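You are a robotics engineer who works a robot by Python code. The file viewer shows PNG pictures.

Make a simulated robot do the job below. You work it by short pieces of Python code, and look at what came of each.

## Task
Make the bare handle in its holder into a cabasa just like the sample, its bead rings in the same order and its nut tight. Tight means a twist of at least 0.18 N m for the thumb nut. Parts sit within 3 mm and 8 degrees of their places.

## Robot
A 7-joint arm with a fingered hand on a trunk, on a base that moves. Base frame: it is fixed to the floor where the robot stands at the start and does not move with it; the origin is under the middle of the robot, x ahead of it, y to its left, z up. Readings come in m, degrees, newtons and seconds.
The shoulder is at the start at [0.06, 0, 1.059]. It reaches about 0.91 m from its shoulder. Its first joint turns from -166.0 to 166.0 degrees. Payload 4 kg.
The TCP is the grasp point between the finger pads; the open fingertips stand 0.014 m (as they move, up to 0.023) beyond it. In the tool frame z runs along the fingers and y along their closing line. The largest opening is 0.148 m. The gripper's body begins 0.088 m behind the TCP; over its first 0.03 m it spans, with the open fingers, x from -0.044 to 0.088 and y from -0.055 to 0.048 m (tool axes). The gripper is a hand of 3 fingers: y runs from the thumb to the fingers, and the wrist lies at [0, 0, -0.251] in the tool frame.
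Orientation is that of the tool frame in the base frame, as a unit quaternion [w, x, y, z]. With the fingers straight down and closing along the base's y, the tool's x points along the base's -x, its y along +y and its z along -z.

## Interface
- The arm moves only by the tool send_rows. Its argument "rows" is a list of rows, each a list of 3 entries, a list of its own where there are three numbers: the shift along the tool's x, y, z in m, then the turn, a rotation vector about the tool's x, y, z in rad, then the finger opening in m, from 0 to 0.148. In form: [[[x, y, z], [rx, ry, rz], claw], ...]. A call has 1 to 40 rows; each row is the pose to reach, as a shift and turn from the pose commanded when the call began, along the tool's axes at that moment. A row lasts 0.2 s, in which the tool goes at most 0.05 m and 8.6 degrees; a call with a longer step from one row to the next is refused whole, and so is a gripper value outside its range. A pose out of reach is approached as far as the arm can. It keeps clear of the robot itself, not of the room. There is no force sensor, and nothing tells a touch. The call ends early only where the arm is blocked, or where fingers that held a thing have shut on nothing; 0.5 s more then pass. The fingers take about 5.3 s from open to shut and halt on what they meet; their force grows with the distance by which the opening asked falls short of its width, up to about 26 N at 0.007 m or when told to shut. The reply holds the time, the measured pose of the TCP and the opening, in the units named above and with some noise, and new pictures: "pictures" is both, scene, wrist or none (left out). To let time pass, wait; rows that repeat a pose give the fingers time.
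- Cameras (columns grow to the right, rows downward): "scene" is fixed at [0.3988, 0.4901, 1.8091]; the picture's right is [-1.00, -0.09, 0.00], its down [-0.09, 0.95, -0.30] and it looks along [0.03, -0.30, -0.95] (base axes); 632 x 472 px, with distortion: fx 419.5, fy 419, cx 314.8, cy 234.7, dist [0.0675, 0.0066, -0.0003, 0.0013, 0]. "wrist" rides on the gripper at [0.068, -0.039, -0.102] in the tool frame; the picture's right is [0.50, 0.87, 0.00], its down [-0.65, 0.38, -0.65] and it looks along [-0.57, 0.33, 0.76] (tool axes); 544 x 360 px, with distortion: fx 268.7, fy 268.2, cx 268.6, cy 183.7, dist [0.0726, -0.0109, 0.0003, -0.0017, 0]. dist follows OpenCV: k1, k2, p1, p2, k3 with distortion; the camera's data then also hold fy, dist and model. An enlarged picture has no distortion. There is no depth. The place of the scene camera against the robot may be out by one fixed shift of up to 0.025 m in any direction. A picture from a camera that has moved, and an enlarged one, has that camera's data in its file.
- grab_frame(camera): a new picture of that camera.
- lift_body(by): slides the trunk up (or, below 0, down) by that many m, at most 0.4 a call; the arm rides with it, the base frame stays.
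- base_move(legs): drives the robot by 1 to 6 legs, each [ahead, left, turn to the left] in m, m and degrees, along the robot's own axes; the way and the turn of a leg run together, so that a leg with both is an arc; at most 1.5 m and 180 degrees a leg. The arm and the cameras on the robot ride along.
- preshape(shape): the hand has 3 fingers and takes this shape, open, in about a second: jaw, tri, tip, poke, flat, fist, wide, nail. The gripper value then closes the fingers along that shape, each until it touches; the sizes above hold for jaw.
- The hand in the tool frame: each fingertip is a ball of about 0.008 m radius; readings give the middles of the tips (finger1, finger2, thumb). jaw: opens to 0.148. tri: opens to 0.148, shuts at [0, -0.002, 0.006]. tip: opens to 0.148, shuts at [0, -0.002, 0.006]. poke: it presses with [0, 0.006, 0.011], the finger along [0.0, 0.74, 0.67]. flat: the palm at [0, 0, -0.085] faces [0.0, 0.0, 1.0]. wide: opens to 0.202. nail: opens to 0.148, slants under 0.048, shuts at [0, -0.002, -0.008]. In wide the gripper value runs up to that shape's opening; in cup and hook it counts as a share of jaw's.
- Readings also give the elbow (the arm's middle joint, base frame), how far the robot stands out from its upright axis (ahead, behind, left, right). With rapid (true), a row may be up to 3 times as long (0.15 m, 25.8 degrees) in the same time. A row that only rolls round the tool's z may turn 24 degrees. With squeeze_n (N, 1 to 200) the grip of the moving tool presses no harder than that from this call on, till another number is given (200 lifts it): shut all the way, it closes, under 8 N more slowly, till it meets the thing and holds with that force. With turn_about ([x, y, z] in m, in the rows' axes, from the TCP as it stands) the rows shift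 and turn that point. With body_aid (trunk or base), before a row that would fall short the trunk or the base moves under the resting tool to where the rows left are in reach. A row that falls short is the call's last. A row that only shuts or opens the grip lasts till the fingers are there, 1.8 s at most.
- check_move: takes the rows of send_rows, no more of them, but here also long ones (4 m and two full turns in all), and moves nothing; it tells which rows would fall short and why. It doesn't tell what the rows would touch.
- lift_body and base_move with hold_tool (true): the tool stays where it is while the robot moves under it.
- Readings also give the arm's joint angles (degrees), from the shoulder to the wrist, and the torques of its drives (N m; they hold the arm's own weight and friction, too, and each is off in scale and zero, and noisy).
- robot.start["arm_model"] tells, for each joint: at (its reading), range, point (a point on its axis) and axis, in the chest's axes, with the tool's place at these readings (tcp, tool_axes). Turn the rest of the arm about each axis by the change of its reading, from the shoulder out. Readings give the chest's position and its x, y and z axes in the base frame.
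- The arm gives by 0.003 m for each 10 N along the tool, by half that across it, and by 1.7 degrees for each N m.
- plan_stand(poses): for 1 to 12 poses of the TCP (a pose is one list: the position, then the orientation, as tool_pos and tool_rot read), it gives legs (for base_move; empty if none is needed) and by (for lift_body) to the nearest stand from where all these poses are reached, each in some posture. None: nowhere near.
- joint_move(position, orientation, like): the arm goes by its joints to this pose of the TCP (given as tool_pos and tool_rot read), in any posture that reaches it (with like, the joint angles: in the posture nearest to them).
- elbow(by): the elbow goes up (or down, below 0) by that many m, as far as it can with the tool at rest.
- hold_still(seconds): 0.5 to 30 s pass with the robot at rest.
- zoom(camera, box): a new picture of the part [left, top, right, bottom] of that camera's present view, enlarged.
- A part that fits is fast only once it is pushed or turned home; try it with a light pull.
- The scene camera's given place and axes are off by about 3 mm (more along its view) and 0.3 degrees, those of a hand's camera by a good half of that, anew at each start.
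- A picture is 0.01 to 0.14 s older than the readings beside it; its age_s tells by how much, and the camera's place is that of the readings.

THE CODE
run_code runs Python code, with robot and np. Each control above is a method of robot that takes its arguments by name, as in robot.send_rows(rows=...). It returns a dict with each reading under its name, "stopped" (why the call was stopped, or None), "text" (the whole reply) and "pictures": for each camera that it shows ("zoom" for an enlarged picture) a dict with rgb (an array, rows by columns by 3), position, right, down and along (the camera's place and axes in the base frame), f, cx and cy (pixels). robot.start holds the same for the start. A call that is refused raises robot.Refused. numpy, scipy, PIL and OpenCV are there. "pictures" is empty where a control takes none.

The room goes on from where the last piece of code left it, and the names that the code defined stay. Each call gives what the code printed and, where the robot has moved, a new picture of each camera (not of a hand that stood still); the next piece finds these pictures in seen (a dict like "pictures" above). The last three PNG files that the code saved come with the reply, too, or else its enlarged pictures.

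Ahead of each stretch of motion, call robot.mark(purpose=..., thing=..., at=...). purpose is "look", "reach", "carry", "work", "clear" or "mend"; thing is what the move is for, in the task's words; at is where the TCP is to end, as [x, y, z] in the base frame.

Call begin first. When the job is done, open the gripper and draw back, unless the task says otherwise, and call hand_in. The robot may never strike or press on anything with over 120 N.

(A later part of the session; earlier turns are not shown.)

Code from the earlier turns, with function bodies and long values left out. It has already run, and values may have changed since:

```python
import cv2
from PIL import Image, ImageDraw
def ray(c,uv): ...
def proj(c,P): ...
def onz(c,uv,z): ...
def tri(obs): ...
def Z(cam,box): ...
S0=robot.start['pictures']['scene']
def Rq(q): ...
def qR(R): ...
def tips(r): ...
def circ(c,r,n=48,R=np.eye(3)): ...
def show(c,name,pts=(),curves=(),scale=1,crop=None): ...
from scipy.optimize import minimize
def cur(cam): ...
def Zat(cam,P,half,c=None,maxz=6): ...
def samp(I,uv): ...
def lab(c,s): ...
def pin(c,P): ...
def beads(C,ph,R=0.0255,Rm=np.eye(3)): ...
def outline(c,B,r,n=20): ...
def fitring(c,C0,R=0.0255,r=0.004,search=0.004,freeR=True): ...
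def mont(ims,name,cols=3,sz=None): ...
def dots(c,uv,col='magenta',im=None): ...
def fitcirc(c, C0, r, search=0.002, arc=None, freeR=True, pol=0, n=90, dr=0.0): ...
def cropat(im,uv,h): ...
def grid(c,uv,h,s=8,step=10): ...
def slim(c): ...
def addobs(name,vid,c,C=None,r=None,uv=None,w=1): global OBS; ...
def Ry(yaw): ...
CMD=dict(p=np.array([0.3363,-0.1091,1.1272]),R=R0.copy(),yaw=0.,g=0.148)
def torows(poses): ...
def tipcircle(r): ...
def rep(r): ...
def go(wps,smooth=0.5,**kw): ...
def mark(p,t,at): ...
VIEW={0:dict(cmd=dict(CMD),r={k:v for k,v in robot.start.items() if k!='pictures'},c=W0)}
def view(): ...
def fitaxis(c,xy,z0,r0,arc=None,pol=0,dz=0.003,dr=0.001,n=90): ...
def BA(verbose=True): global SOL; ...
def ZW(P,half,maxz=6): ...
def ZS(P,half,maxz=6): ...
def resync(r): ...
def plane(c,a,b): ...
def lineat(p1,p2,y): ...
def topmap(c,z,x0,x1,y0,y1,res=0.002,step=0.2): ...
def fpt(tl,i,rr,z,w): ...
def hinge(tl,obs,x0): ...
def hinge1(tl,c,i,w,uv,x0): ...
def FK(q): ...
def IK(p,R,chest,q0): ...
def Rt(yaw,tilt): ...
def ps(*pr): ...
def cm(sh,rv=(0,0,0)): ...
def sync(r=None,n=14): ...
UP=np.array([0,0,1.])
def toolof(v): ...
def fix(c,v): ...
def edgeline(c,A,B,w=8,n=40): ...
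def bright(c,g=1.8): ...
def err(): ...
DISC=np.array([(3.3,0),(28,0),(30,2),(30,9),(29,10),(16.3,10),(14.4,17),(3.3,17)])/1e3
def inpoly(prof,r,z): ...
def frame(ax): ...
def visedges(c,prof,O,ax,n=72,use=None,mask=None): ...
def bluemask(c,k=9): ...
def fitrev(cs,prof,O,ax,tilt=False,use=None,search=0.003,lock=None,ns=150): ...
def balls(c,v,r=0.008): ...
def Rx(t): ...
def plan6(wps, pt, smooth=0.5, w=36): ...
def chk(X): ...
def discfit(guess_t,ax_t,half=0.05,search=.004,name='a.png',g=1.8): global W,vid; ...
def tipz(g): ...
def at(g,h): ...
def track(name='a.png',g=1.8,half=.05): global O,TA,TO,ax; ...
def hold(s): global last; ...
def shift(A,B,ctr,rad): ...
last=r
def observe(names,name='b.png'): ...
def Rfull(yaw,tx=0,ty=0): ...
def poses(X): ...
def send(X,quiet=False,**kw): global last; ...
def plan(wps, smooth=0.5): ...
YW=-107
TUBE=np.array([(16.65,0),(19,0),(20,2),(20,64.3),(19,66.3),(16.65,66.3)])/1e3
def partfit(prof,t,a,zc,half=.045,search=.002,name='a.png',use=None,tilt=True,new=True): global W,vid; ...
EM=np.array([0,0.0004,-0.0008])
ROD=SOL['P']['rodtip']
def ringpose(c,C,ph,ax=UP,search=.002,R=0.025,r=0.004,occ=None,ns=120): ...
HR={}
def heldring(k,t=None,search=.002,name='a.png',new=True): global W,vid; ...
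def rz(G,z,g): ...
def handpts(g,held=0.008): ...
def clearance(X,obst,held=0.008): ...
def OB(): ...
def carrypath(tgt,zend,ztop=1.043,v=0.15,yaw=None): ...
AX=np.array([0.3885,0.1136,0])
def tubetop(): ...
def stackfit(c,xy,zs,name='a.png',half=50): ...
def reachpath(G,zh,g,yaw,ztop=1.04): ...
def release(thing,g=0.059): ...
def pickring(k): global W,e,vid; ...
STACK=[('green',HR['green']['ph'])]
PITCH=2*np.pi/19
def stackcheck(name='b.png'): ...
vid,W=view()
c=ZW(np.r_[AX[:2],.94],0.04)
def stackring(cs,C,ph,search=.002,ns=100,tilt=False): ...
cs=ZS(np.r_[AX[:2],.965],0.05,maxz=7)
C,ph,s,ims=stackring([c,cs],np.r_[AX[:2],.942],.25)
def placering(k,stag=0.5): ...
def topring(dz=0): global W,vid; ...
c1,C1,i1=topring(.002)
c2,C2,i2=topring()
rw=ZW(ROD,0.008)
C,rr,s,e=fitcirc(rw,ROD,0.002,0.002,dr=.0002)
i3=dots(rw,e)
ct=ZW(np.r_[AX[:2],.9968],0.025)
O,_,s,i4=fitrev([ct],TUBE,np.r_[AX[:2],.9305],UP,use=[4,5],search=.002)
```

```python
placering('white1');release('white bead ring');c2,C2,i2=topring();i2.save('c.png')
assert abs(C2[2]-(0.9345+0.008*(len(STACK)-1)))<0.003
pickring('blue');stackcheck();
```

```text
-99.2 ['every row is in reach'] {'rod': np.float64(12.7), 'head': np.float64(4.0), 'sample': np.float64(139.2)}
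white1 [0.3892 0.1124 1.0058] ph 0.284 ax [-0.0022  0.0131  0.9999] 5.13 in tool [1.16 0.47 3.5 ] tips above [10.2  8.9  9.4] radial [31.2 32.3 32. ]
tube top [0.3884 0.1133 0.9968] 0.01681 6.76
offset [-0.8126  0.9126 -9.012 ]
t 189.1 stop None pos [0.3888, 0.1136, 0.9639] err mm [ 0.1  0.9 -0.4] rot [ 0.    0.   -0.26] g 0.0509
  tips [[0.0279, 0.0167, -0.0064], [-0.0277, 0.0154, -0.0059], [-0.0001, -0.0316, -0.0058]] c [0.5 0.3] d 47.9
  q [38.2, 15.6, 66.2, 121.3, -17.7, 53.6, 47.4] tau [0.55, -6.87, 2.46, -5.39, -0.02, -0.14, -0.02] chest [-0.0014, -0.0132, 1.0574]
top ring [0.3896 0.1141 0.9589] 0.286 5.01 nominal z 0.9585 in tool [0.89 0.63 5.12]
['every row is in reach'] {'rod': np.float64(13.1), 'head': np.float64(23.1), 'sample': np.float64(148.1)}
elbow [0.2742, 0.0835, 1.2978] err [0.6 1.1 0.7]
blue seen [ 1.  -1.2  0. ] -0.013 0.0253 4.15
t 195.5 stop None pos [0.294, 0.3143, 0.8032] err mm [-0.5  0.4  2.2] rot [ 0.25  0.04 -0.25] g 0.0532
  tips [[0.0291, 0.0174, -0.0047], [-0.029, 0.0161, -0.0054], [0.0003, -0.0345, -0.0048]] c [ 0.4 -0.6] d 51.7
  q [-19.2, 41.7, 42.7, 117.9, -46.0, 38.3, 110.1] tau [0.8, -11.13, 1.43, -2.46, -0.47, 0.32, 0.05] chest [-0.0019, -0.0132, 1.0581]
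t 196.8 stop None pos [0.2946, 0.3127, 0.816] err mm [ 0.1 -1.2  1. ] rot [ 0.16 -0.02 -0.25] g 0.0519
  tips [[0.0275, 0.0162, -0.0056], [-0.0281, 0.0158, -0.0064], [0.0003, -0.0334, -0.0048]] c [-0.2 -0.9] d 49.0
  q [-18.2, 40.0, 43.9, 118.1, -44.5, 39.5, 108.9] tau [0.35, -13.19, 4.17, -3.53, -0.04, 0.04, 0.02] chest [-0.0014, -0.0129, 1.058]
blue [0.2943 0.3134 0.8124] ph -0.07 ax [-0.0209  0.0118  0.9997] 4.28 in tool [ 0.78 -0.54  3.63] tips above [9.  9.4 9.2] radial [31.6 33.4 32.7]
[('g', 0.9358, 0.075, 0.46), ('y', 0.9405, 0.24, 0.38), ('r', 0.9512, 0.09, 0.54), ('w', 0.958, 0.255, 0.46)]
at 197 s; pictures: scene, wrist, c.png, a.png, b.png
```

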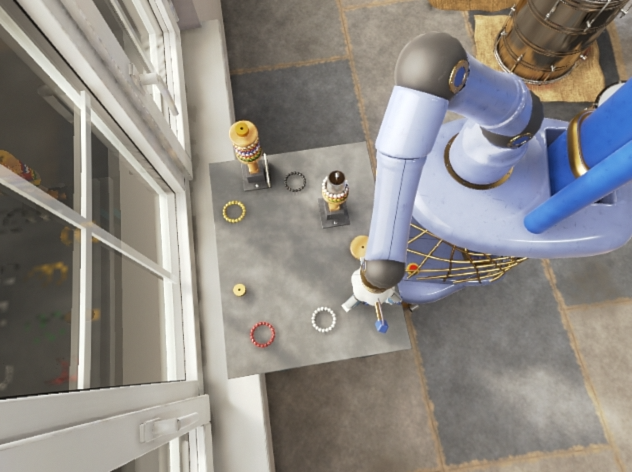

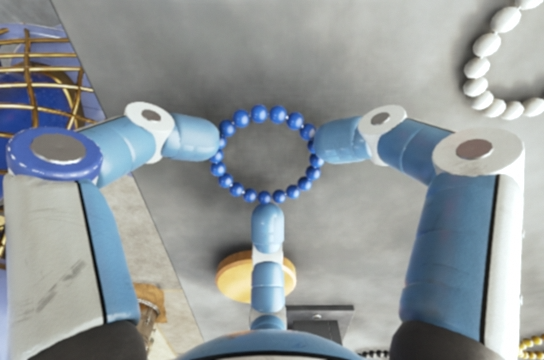

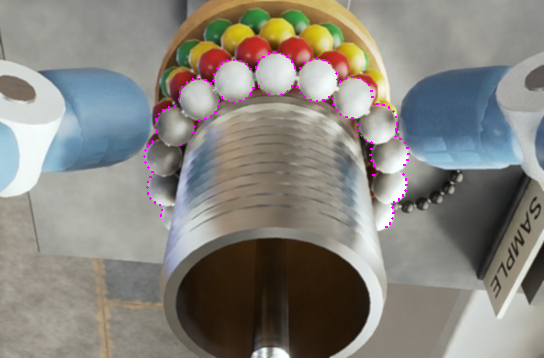

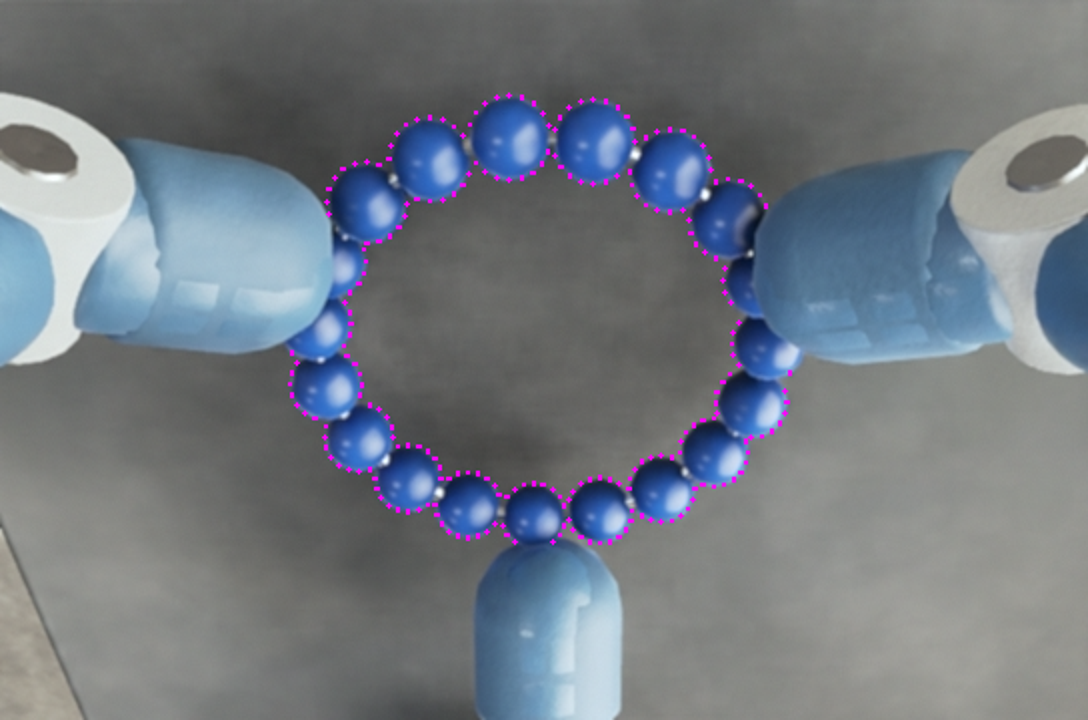

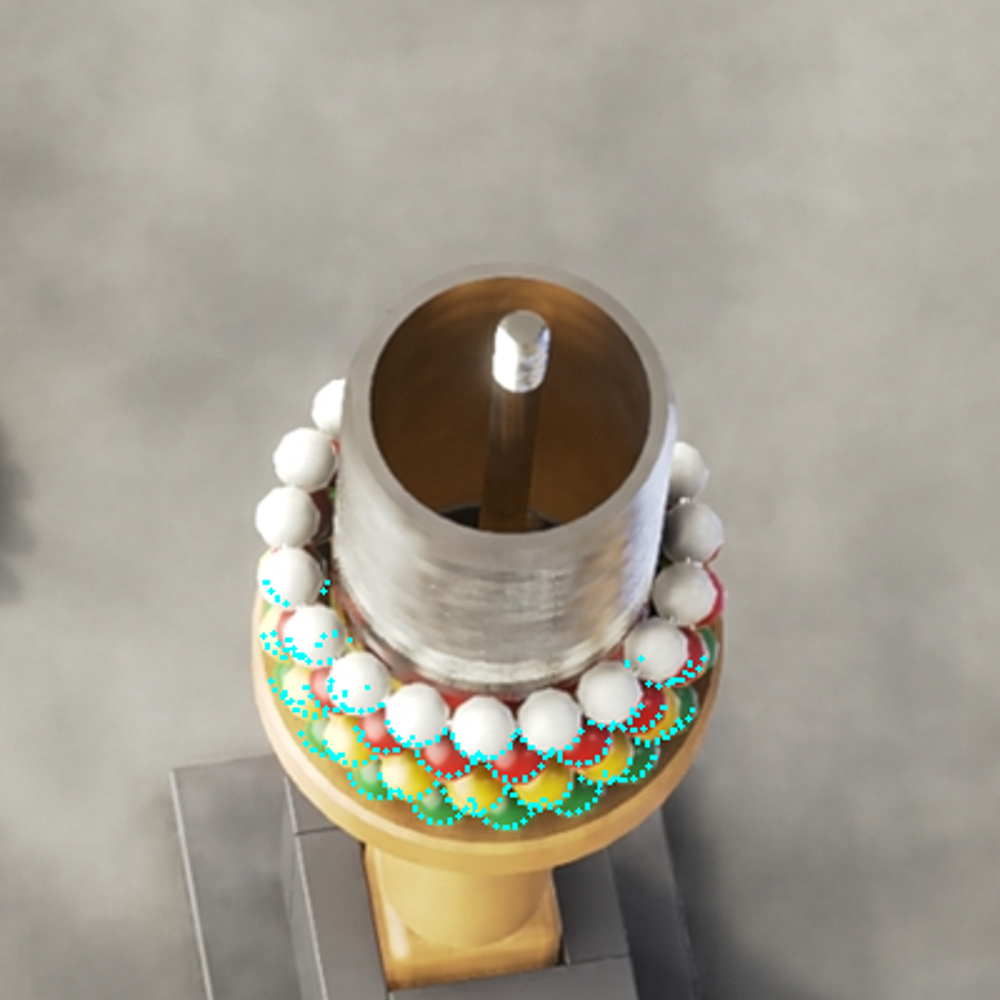

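```python
placering('blue');release('blue bead ring');c2,C2,i2=topring();i2.save('c.png')
assert abs(C2[2]-(0.9345+0.008*(len(STACK)-1)))<0.003
pickring('red2')
```

```text
-115.1 ['every row is in reach'] {'rod': np.float64(12.8), 'head': np.float64(4.0), 'sample': np.float64(150.2)}
time: 198.8
tool_pos: [0.3324, 0.2338, 0.9763]
tool_rot: [-0.001, 0.839, 0.544, -0.001]
grip_width: 0.0364
shape: nail
fingertips: [[0.0216, 0.0116, -0.0077], [-0.0209, 0.0115, -0.0073], [0.0, -0.0289, -0.0089]]
joint angles: [15.4, 17.2, 65.4, 117.5, -18.6, 56.7, 83.6]
joint torques: [0.06, -6.89, 2.6, -5.63, -0.03, -0.01, 0.01]
elbow: [0.1773, -0.0109, 1.3753]
joints allow a turn about the tool's z of: [100.0, -300.0]
trunk travel left (down, up): [-0.494, 0.096]
robot x, y, heading: [0.0013, -0.0131, 0.1]
stands out: [0.401, 0.293, 0.353, 0.282]
chest position: [-0.002, -0.0134, 1.0584]
chest axes: [[1.0, 0.0015, -0.0001], [-0.0015, 1.0, 0.0], [0.0001, 0.0, 1.0]]
stopped in row 9: the held thing left the tool; the commanded pose is now the measured one
sync [0.3324 0.2325 0.9763] read [0.3324, 0.2338, 0.9763] yaw -114.03 z axis [-0.0025  0.001  -1.    ] rms 0.86
Traceback (most recent call last):
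  File "code78", line 2, in <module>
    placering('blue');release('blue bead ring');c2,C2,i2=topring();i2.save('c.png')
    ~~~~~~~~~^^^^^^^^
  File "code75", line 7, in placering
    send(X,quiet=True);t0=h['t'];C=heldring(k,name=None);assert np.linalg.norm(HR[k]['t']-t0)<0.002
    ~~~~^^^^^^^^^^^^^^
  File "code55", line 14, in send
    print(r['text']);sync(r);raise RuntimeError('stopped: '+str(r['stopped']))
                             ^^^^^^^^^^^^^^^^^^^^^^^^^^^^^^^^^^^^^^^^^^^^^^^^^
RuntimeError: stopped: stopped in row 9: the held thing left the tool; the commanded pose is now the measured one
at 199 s; pictures: scene, wrist
```

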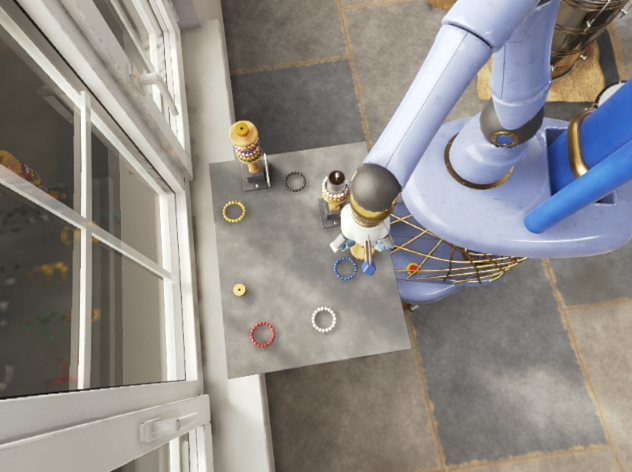

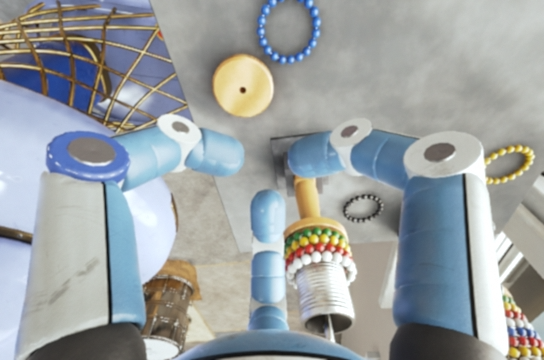

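```python
CMD['tilt']=0.;CMD['ty']=0.;sync()
vid,W=view();SF=fix(S0,'S')
P=onz(SF,(345,268),0.8039);c=ZS(P,0.06);C,ph,R,s=fitring(c,P,R=.025,search=0.004);print('blue',C,ph,R,s);BL=C;BLph=ph
D2=SOL['P']['disc2'];O,ax,s,ims=fitrev([ZW(D2,0.05)],DISC,D2,-UP,search=.004);print('disc2',O,D2,s)
d=O-C;print(np.linalg.norm(d[:2]),np.degrees(np.arctan2(d[1],d[0]))%360)
d=AX-C;print(np.linalg.norm(d[:2]),np.degrees(np.arctan2(d[1],d[0]))%360)
mont([Image.fromarray(c['rgb']),ims[0]],'a.png',2)
t=tips(last);mont([Image.fromarray(x['rgb']) for x in (Z('wrist',[150,105,262,190]),Z('wrist',[275,105,387,190]),ZS(CMD['p']+[0,.02,0],.02,maxz=8))],'b.png',3)
```

```text
sync [0.3324 0.2326 0.9763] read [0.3324, 0.2338, 0.9763] yaw -114.02 z axis [-0.0026  0.0009 -1.    ] rms 0.27
blue [0.3489 0.259  0.8039] -0.00902289689755919 0.0250138026225013 4.692736625671387
disc2 [0.3116 0.2059 0.8176] [0.3108 0.2056 0.8167] 4.66
0.06487992104701118 234.91516634807112
0.1507099819058005 285.2440111013602
at 199 s; pictures: scene, wrist, a.png, b.png
```

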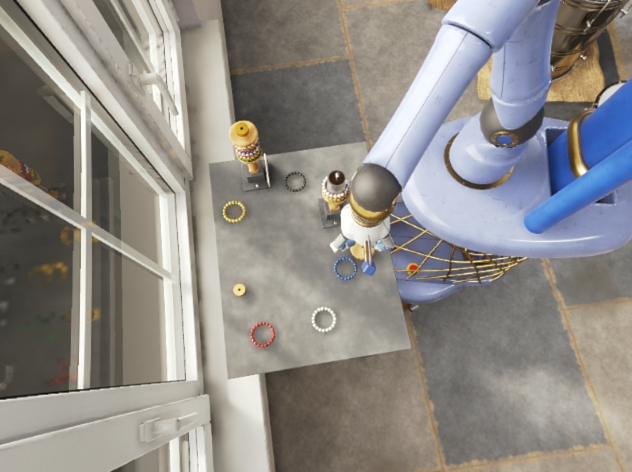

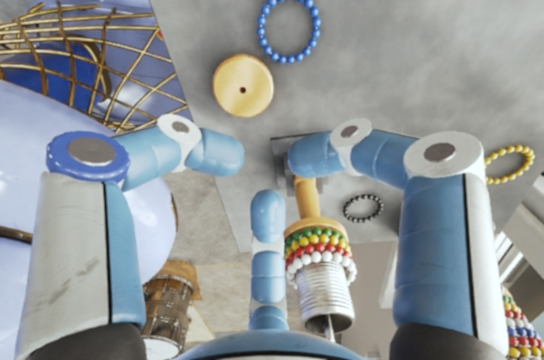

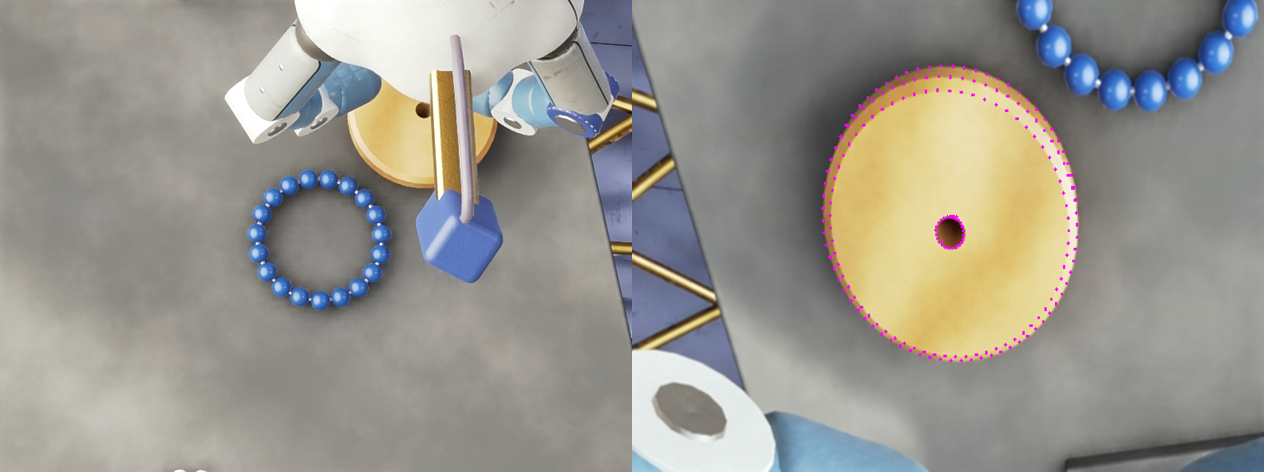

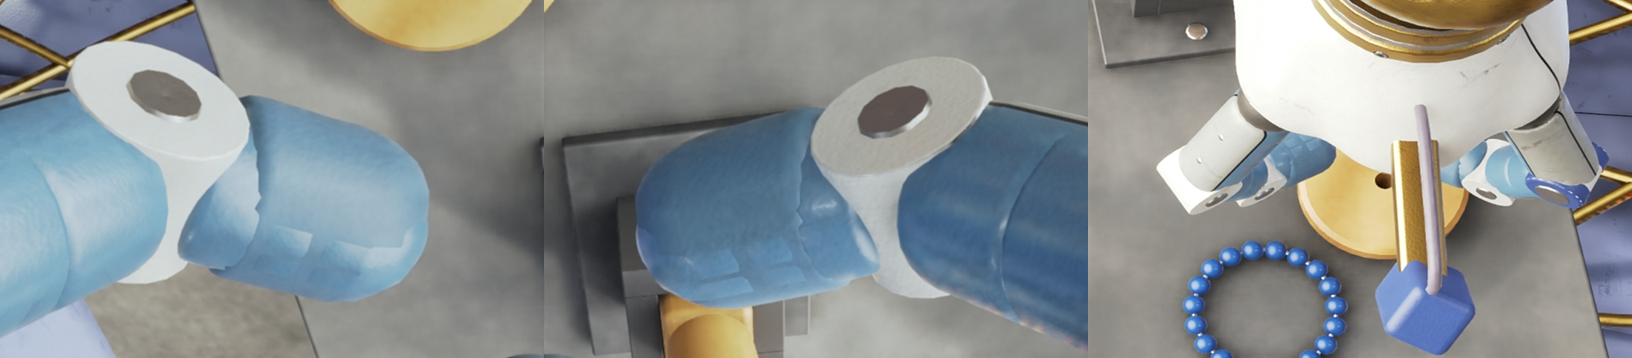

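```python
mark('mend','blue bead ring (slipped onto the table)',[BL[0],BL[1],0.803])
CMD['g']=last['grip_width']-0.01
X=plan([(np.r_[BL[:2],0.88]-EM,-97,0.058,0.14),(np.r_[BL[:2],0.82]-EM,-97,0.058,0.1)],0.4);print(chk(X),clearance(X,OB()))
r=send(X);vid,W=view();c=ZW(BL,0.04);C,ph,R,s=fitring(c,BL,R=0.025,search=0.003);print(C,ph,R,s)
e=(toolof(vid)[0]-CMD['p']+EM)/2;HR['blue']=dict(ph=ph,ta=np.array([0,0,-1.]),yaw=CMD['yaw']);G=C
send([rz(G,*x) for x in ((.015,.058),(.011,.058),(.008,.058),(.0055,.054),(.0035,.051),(.0025,.047),(.0025,.02),(.0025,.02))],squeeze_n=5)
heldring('blue',[0,0,0.0005],name='c.png')
send([rz(G,z,.02) for z in (.0032,.004,.0045,.0045)]);heldring('blue',name='b.png')
send([rz(G,z,.02) for z in (.005,.0055,.006,.0065)]);heldring('blue',name='a.png')
```

```text
['every row is in reach'] {'rod': np.float64(49.5), 'head': np.float64(22.9), 'sample': np.float64(226.3)}
t 201.7 stop None pos [0.3487, 0.2596, 0.8215] err mm [-0.2  1.   0.7] rot [-0.33 -0.14 -0.22] g 0.0565
  tips [[0.0315, 0.0181, -0.003], [-0.0318, 0.0177, -0.0022], [-0.0003, -0.0362, -0.0017]] c [-0.   0.1] d 56.6
  q [-5.9, 39.7, 45.9, 119.1, -45.5, 40.4, 89.3] tau [0.42, -12.76, 4.19, -3.54, -0.12, -0.13, 0.07] chest [-0.0021, -0.0132, 1.0581]
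[0.3503 0.2581 0.8039] -0.009101611398161537 0.02527985016086182 4.171924114227295
t 203.8 stop None pos [0.351, 0.2578, 0.8052] err mm [0.6 0.3 2.6] rot [-0.1  -0.24 -0.13] g 0.0542
  tips [[0.0289, 0.0161, -0.0034], [-0.0286, 0.0169, -0.0038], [0.0003, -0.033, -0.0047]] c [-0.1  0.1] d 50.2
  q [-6.2, 42.2, 45.0, 119.1, -49.3, 39.2, 91.9] tau [0.38, -11.32, 3.14, -2.64, -0.12, 0.03, 0.03] chest [-0.0023, -0.0134, 1.0589]
blue [0.3512 0.2585 0.8038] ph -0.017 ax [0.0014 0.0026 1.    ] 3.87 in tool [0.68 0.45 1.33] tips above [4.9 5.2 5.8] radial [32.2 33.6 33.5]
t 204.7 stop None pos [0.3515, 0.2577, 0.8055] err mm [1.1 0.2 0.9] rot [-0.1  -0.24 -0.13] g 0.0542
  tips [[0.0289, 0.0161, -0.0034], [-0.0286, 0.0169, -0.0038], [0.0003, -0.033, -0.0047]] c [-0.1  0.1] d 50.2
  q [-6.1, 42.1, 45.1, 119.1, -49.2, 39.3, 91.8] tau [0.17, -11.88, 3.42, -2.5, -0.08, 0.01, 0.05] chest [-0.0022, -0.0133, 1.0588]
blue [0.3518 0.2585 0.804 ] ph -0.019 ax [ 0.0015 -0.0004  1.    ] 3.87 in tool [0.76 0.52 1.52] tips above [5.  5.4 6. ] radial [32.2 33.6 33.6]
t 205.7 stop None pos [0.3504, 0.2584, 0.8074] err mm [-0.   0.9  0.8] rot [-0.1  -0.24 -0.13] g 0.0542
  tips [[0.0289, 0.0161, -0.0034], [-0.0286, 0.0169, -0.0038], [0.0003, -0.033, -0.0047]] c [-0.1  0.1] d 50.2
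  q [-6.1, 42.1, 45.2, 119.0, -48.9, 39.5, 91.6] tau [0.23, -12.79, 4.06, -3.47, -0.01, -0.02, 0.02] chest [-0.0021, -0.0133, 1.0588]
blue [0.351  0.2587 0.8051] ph -0.02 ax [ 0.0022 -0.      1.    ] 3.93 in tool [0.65 0.55 2.27] tips above [5.7 6.2 6.7] radial [32.2 33.5 33.6]
at 206 s; pictures: scene, wrist, c.png, b.png, a.png
```

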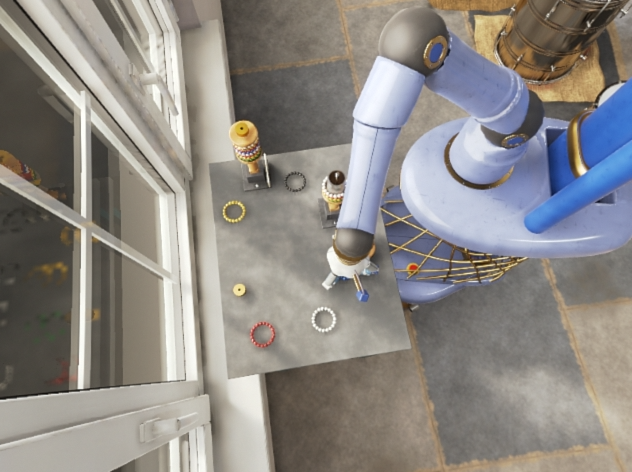

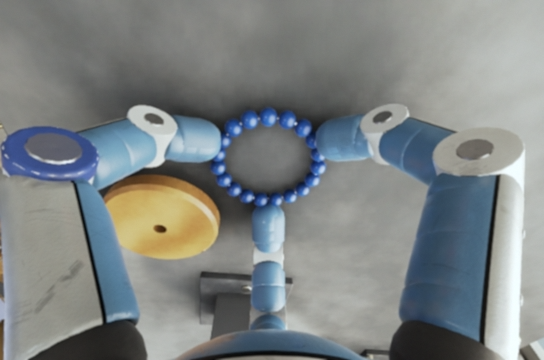

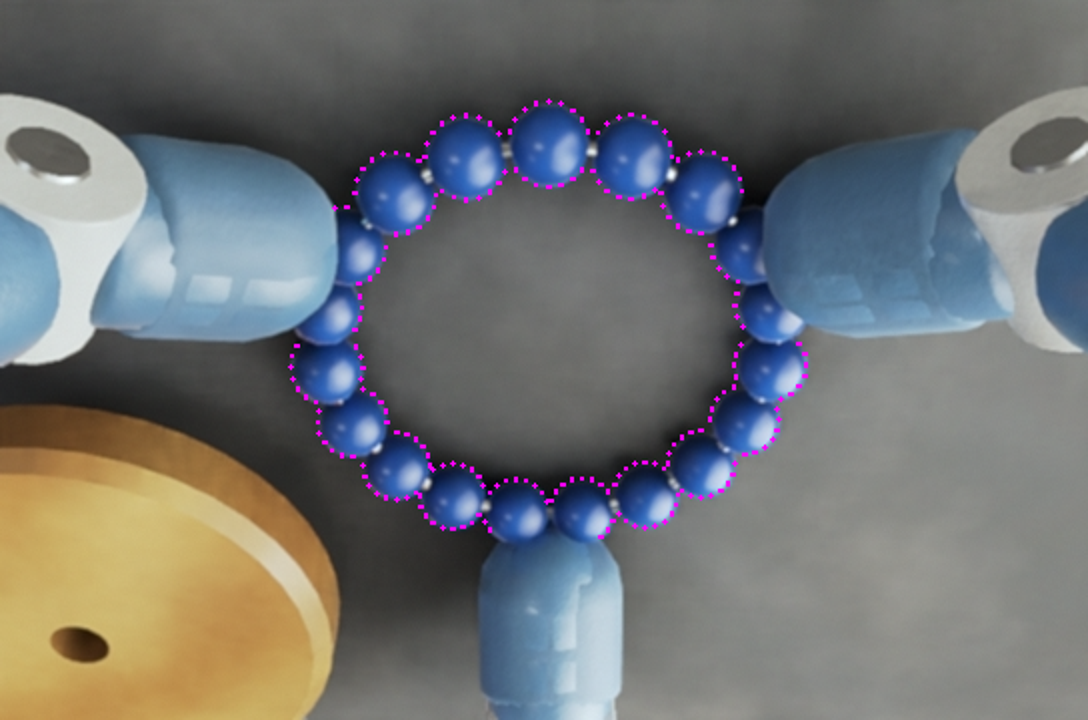

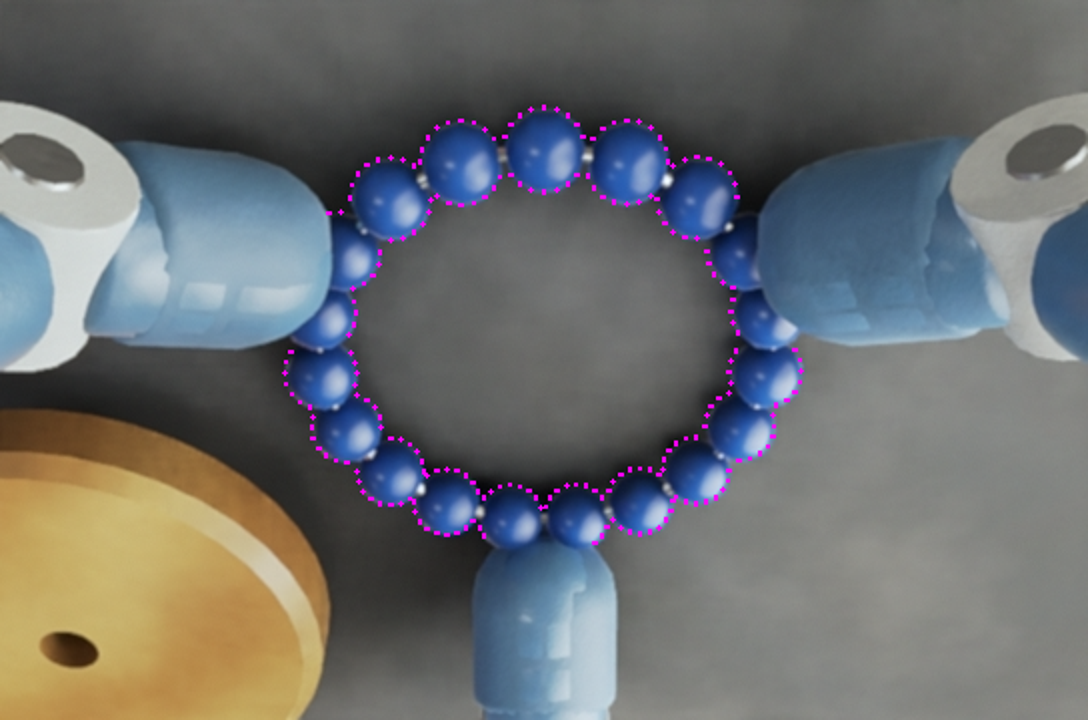

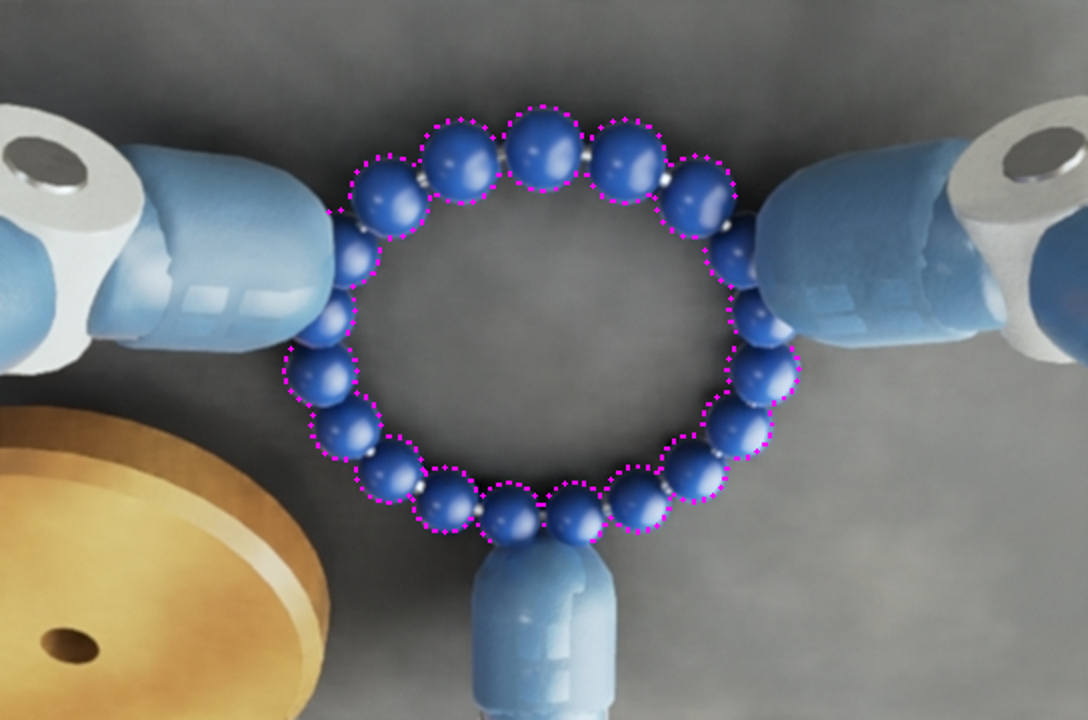

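```python
send([rz(G,z,.02) for z in (.0075,.009,.011)]);heldring('blue',name='c.png')
rep(hold(1.5));heldring('blue',name='b.png')
```

```text
t 206.6 stop None pos [0.3505, 0.258, 0.8129] err mm [0.1 0.5 1.8] rot [-0.1  -0.24 -0.22] g 0.0524
  tips [[0.0279, 0.0159, -0.005], [-0.0283, 0.0157, -0.0049], [-0.0002, -0.0325, -0.0059]] c [-0.1 -0.2] d 48.6
  q [-5.5, 41.4, 45.8, 119.1, -48.1, 39.9, 91.0] tau [0.2, -12.99, 4.34, -3.61, -0.05, -0.07, 0.02] chest [-0.0021, -0.0133, 1.0588]
blue [0.3513 0.2579 0.8088] ph -0.063 ax [0.0215 0.0079 0.9997] 3.96 in tool [0.46 0.83 3.5 ] tips above [9.1 8.5 8.6] radial [31.1 32.4 33.5]
t 208.1 stop None pos [0.3505, 0.2582, 0.8128] err mm [0.1 0.7 1.7] rot [-0.1  -0.24 -0.13] g 0.0523
  tips [[0.0279, 0.0159, -0.005], [-0.0283, 0.0157, -0.0049], [-0.0002, -0.0325, -0.0059]] c [-0.1 -0.2] d 48.6
  q [-5.5, 41.4, 45.8, 119.1, -48.2, 39.9, 90.9] tau [0.11, -12.84, 4.45, -3.61, -0.06, -0.09, 0.03] chest [-0.002, -0.0132, 1.0588]
blue [0.3512 0.2582 0.8086] ph -0.059 ax [0.0274 0.0113 0.9996] 4.04 in tool [0.51 0.71 3.58] tips above [9.4 8.5 8.5] radial [31.1 32.5 33.5]
at 208 s; pictures: scene, wrist, c.png, b.png
```

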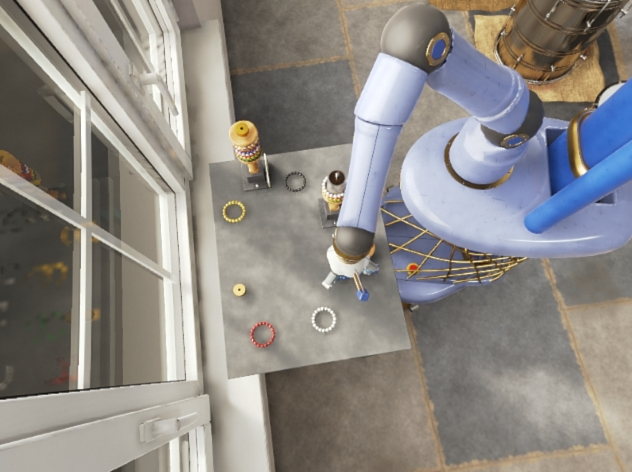

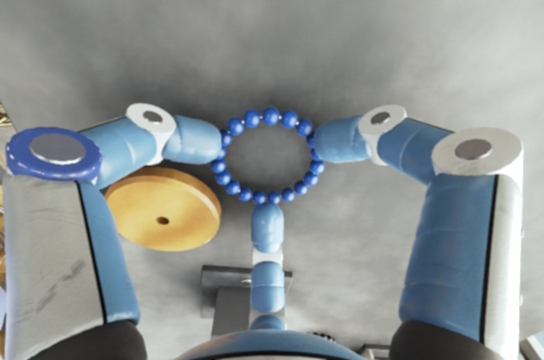

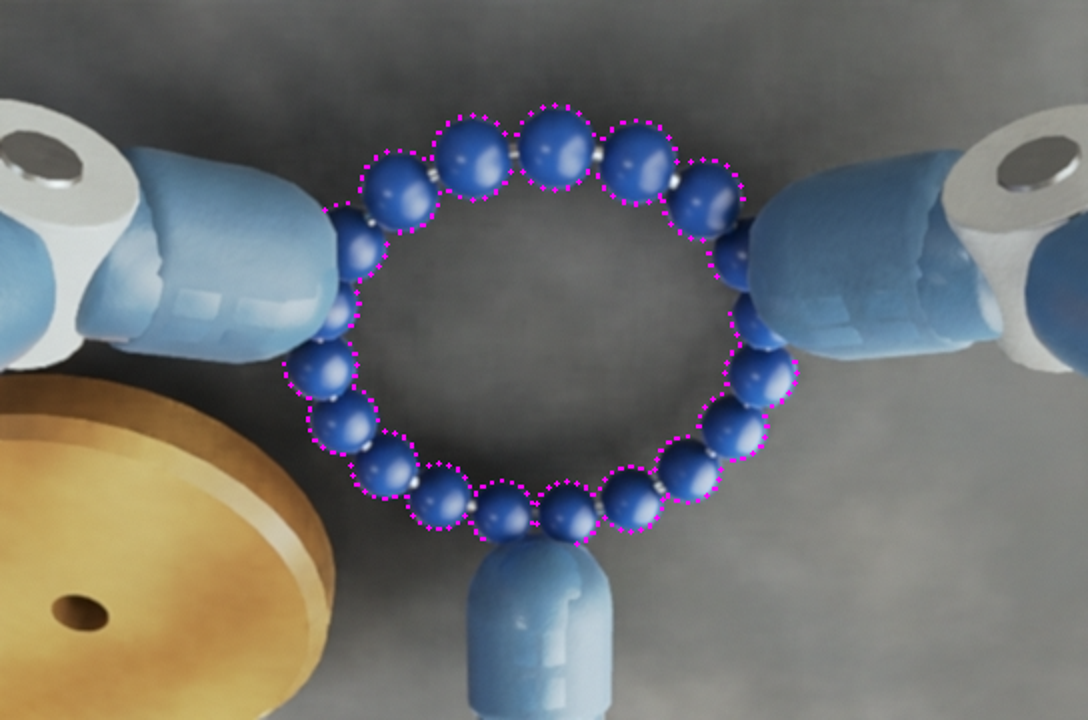

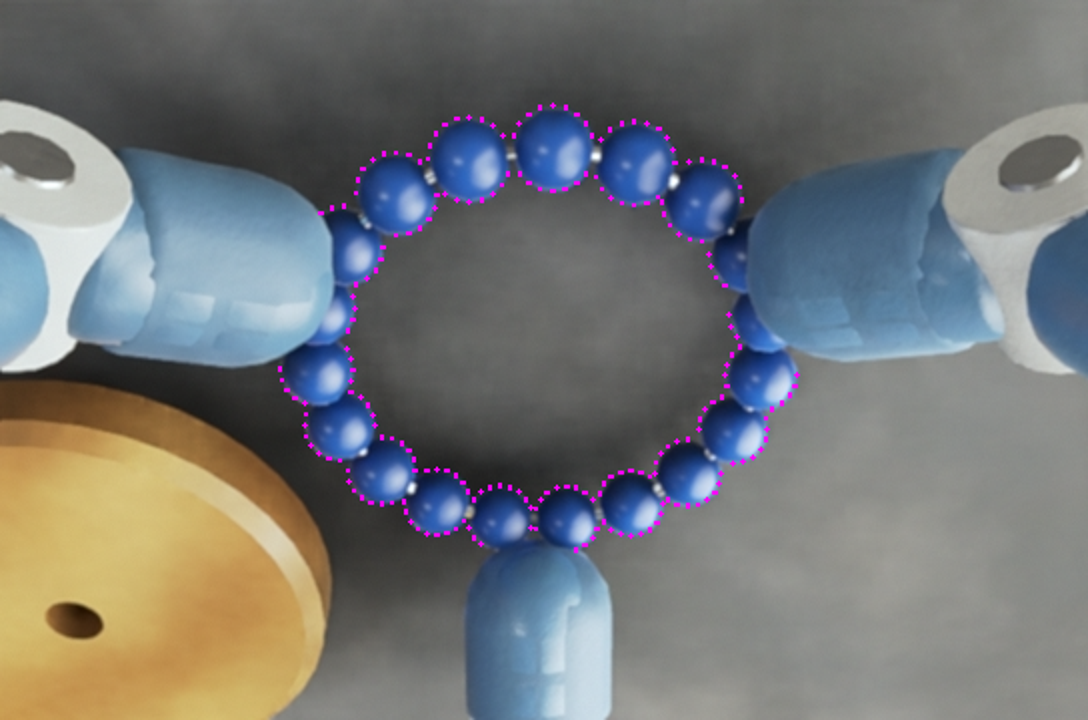

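```python
send([rz(G,.011,.02)]*3,squeeze_n=10);heldring('blue',name='c.png',search=.003)
rep(hold(2));heldring('blue',name='b.png')
```

```text
t 208.8 stop None pos [0.3506, 0.2582, 0.8129] err mm [0.2 0.7 1.8] rot [-0.1  -0.24 -0.13] g 0.0523
  tips [[0.0279, 0.0159, -0.005], [-0.0283, 0.0157, -0.0049], [-0.0002, -0.0325, -0.0059]] c [-0.1 -0.2] d 48.6
  q [-5.5, 41.4, 45.8, 119.1, -48.2, 39.9, 91.0] tau [0.03, -12.88, 4.12, -3.62, -0.09, -0.05, 0.03] chest [-0.002, -0.0132, 1.0588]
blue [0.3515 0.258  0.809 ] ph -0.066 ax [0.0324 0.003  0.9995] 4.14 in tool [0.36 0.91 3.33] tips above [9.  8.6 8. ] radial [31.2 32.2 33.7]
t 210.8 stop None pos [0.3505, 0.2582, 0.8128] err mm [0.1 0.7 1.7] rot [-0.1  -0.24 -0.13] g 0.0521
  tips [[0.0275, 0.0154, -0.0044], [-0.0283, 0.0157, -0.0049], [-0.0002, -0.0325, -0.0059]] c [-0.5 -0.4] d 48.3
  q [-5.5, 41.4, 45.8, 119.1, -48.2, 39.9, 91.0] tau [0.02, -12.93, 4.14, -3.79, -0.08, -0.04, 0.02] chest [-0.002, -0.0132, 1.0588]
blue [0.3515 0.2579 0.8089] ph -0.068 ax [0.0434 0.006  0.999 ] 4.07 in tool [0.22 1.07 3.36] tips above [8.7 8.6 7.7] radial [30.6 32.  34. ]
at 211 s; pictures: scene, wrist, c.png, b.png
```

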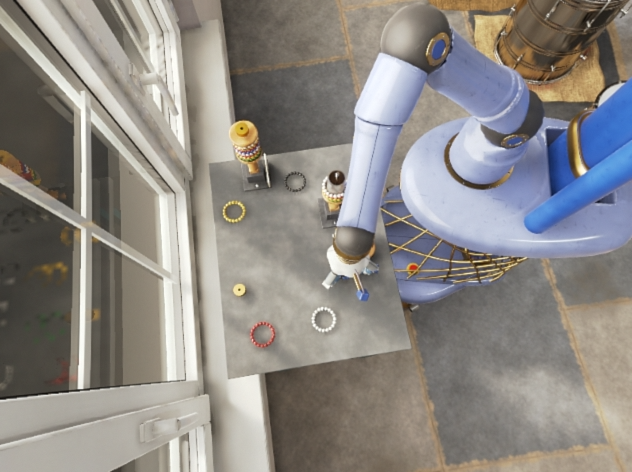

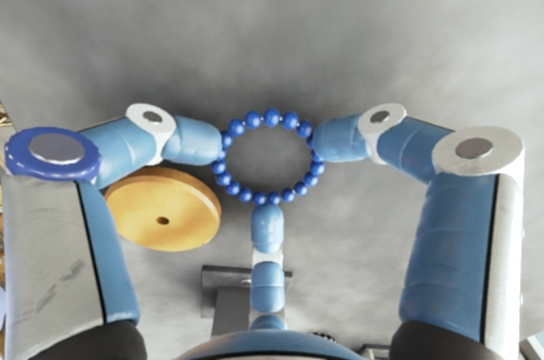

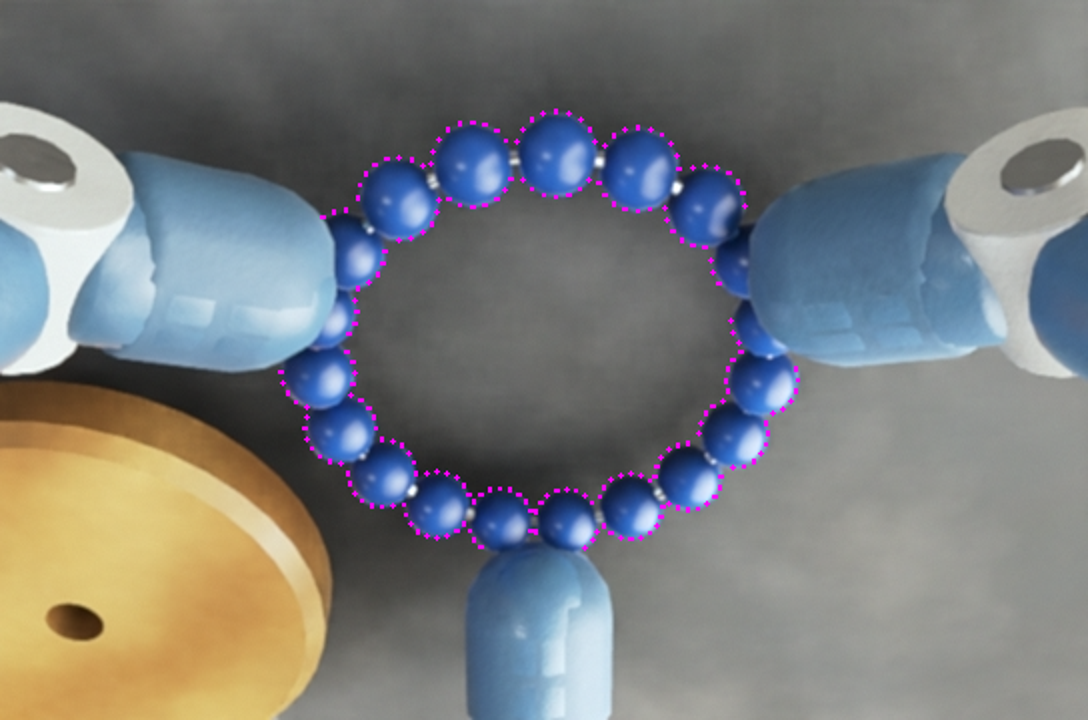

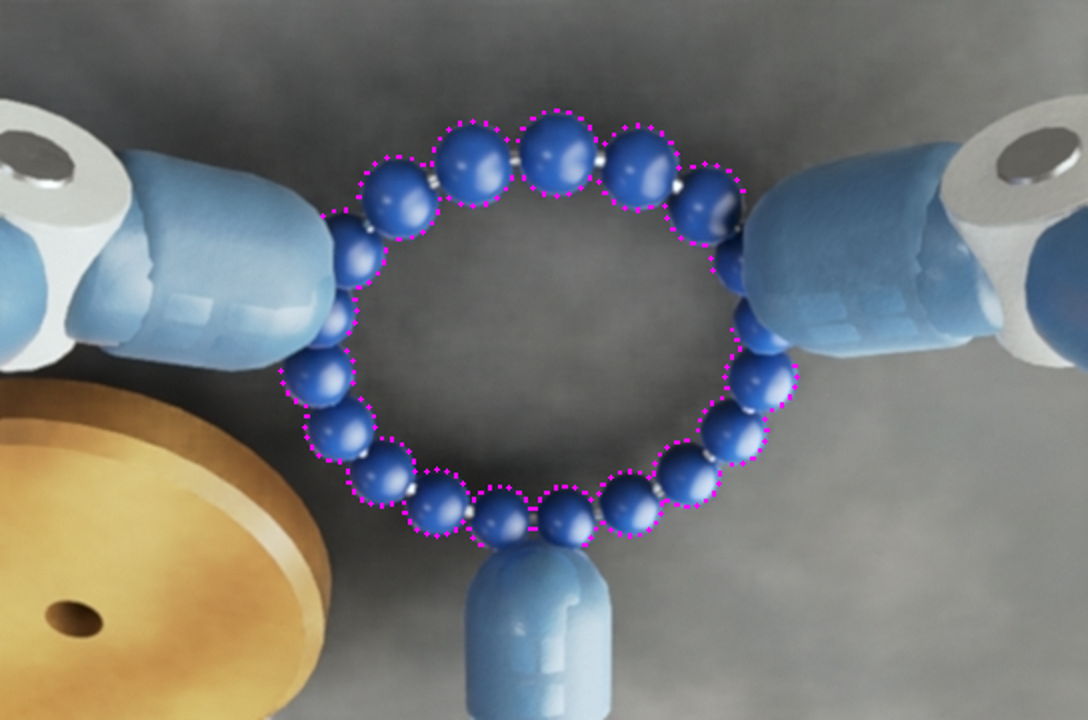

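```python
mark('carry','blue bead ring',[AX[0],AX[1],0.972])
placering('blue');release('blue bead ring');c2,C2,i2=topring();i2.save('c.png')
```

```text
-105.2 ['every row is in reach'] {'rod': np.float64(12.8), 'head': np.float64(4.0), 'sample': np.float64(147.5)}
time: 213.4
tool_pos: [0.3696, 0.1805, 1.0396]
tool_rot: [0.002, 0.794, 0.608, 0.0]
grip_width: 0.0237
shape: nail
fingertips: [[0.0162, 0.0094, -0.0093], [-0.0158, 0.0099, -0.0083], [0.0002, -0.02, -0.008]]
joint angles: [35.2, 10.7, 74.0, 111.1, -11.4, 66.2, 58.2]
joint torques: [-0.09, -4.36, 1.66, -6.28, -0.06, 0.04, 0.03]
elbow: [0.138, -0.0272, 1.3871]
joints allow a turn about the tool's z of: [120.0, -280.0]
trunk travel left (down, up): [-0.494, 0.096]
robot x, y, heading: [0.0013, -0.0131, 0.1]
stands out: [0.429, 0.293, 0.335, 0.282]
chest position: [-0.0018, -0.0133, 1.0584]
chest axes: [[1.0, 0.0015, -0.0003], [-0.0015, 1.0, -0.0001], [0.0003, 0.0001, 1.0]]
stopped in row 12: the held thing left the tool; the commanded pose is now the measured one
sync [0.3699 0.1806 1.0396] read [0.3696, 0.1805, 1.0396] yaw -104.99 z axis [ 0.0032 -0.0011 -1.    ] rms 0.29
Traceback (most recent call last):
  File "code83", line 3, in <module>
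    placering('blue');release('blue bead ring');c2,C2,i2=topring();i2.save('c.png')
    ~~~~~~~~~^^^^^^^^
  File "code75", line 7, in placering
    send(X,quiet=True);t0=h['t'];C=heldring(k,name=None);assert np.linalg.norm(HR[k]['t']-t0)<0.002
    ~~~~^^^^^^^^^^^^^^
  File "code55", line 14, in send
    print(r['text']);sync(r);raise RuntimeError('stopped: '+str(r['stopped']))
                             ^^^^^^^^^^^^^^^^^^^^^^^^^^^^^^^^^^^^^^^^^^^^^^^^^
RuntimeError: stopped: stopped in row 12: the held thing left the tool; the commanded pose is now the measured one
at 214 s; pictures: scene, wrist
```

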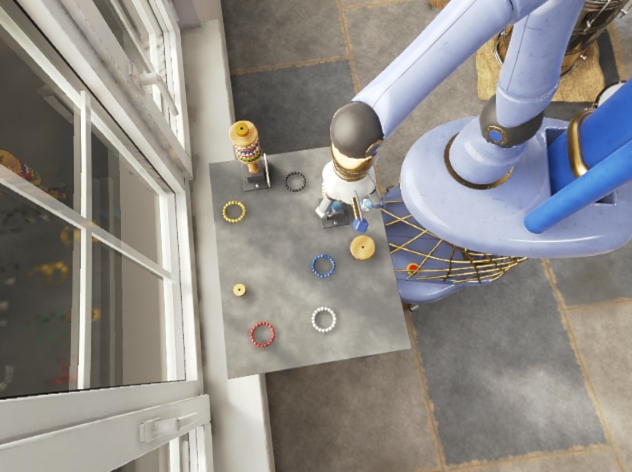

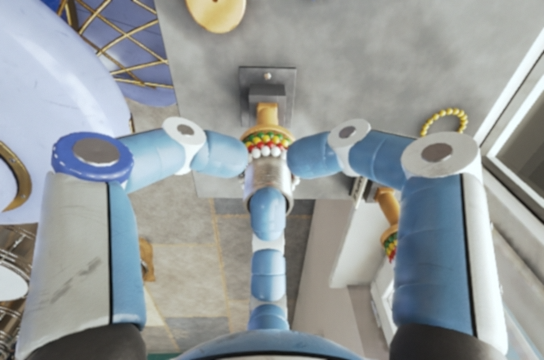

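```python
CMD['tilt']=0.;CMD['ty']=0.;sync();CMD['g']=0.02
def locate(P,search=.004):
    c=ZS(P,0.06);C,ph,R,s=fitring(c,P,R=.025,search=search);print(C,round(ph,3),round(R,5),round(s,2));return C,ph
BL,BLph=locate(onz(SF,(323,265.5),0.8039));W2,_=locate(SOL['P']['white2']);print(SOL['P']['white2'])
def nailpick(k,G):
    global vid,W,e
    vid,W=view();c=ZW(G,0.04);C,ph,R,s=fitring(c,G,R=0.025,search=0.003);print(k,'seen',np.round((C-G)*1e3,1),round(ph,3),round(R,5),round(s,2))
    assert np.linalg.norm(C-G)<0.004
    C=(C+G)/2;e=(toolof(vid)[0]-CMD['p']+EM)/2;HR[k]=dict(ph=ph,ta=np.array([0,0,-1.]),yaw=CMD['yaw'],G=C)
    return [rz(C,*x) for x in ((.015,.058),(.011,.058),(.008,.058),(.0055,.054),(.003,.051),(.002,.047),(.002,.02),(.002,.02),(.004,.02),(.008,.02),(.015,.02),(.021,.02))]
mark('mend','blue bead ring (slipped onto the table)',[W2[0],W2[1],0.816])
X=plan([(np.r_[BL[:2],0.96],YW,0.045,0.14),(np.r_[BL[:2],0.88]-EM,YW,0.056,0.14),(np.r_[BL[:2],0.82]-EM,YW,0.058,0.1)],0.4);cl=clearance(X,OB(),held=-.02);print(chk(X),cl)
assert min(cl.values())>5
send(X,quiet=True);send(nailpick('blue',BL),squeeze_n=5);heldring('blue',[0,0,.0035],search=.003,name='b.png')
assert HR['blue']['t'][2]<0.0055
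go([(np.r_[W2[:2]-(CMD['R']@HR['blue']['t'])[:2],0.821]-EM,YW,None,0.08)],0.5)
heldring('blue')
```

```text
sync [0.37   0.1806 1.0396] read [0.3696, 0.1805, 1.0396] yaw -104.99 z axis [ 0.0032 -0.0011 -1.    ] rms 0.27
[0.4026 0.2567 0.8039] 0.237 0.02502 4.72
[0.3916 0.3837 0.8038] 0.302 0.02502 6.36
[0.3916 0.3837 0.8038]
['every row is in reach'] {'rod': np.float64(26.0), 'head': np.float64(23.3), 'sample': np.float64(181.1)}
blue seen [0.1 0.5 0. ] 0.238 0.02497 4.1
t 219.8 stop None pos [0.403, 0.2576, 0.8231] err mm [-0.1  1.4  1.3] rot [-0.14  0.18  0.07] g 0.0519
  tips [[0.0281, 0.0151, -0.0047], [-0.0274, 0.0148, -0.0048], [0.0003, -0.0324, -0.0065]] c [ 0.4 -0.6] d 47.6
  q [-3.5, 43.9, 44.7, 109.9, -43.6, 45.1, 89.9] tau [0.1, -13.52, 4.49, -4.38, 0.01, 0.01, 0.0] chest [-0.002, -0.0133, 1.0586]
blue [0.4033 0.2576 0.819 ] ph 0.254 ax [0.018  0.0045 0.9998] 4.42 in tool [0.56 0.01 3.89] tips above [9.  8.7 9.9] radial [31.3 31.6 32.6]
t 222.4 stop None pos [0.3926, 0.3815, 0.8219] err mm [ 1.2 -1.3  0.1] rot [ 0.07 -0.09  0.17] g 0.0519
  tips [[0.0266, 0.0149, -0.0062], [-0.0277, 0.0148, -0.0051], [-0.0001, -0.0321, -0.0057]] c [-0.5 -0.8] d 46.7
  q [-20.5, 53.5, 44.5, 90.6, -43.8, 54.4, 96.7] tau [0.57, -17.13, 5.23, -4.17, -0.11, -0.15, 0.05] chest [-0.0019, -0.0131, 1.0589]
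blue [0.3928 0.382  0.8176] ph 0.263 ax [ 0.0143 -0.0289  0.9995] 4.8 in tool [0.05 0.35 4.29] tips above [10.3 10.3  9.2] radial [30.3 31.  32.7]
at 222 s; pictures: scene, wrist, b.png, a.png
```

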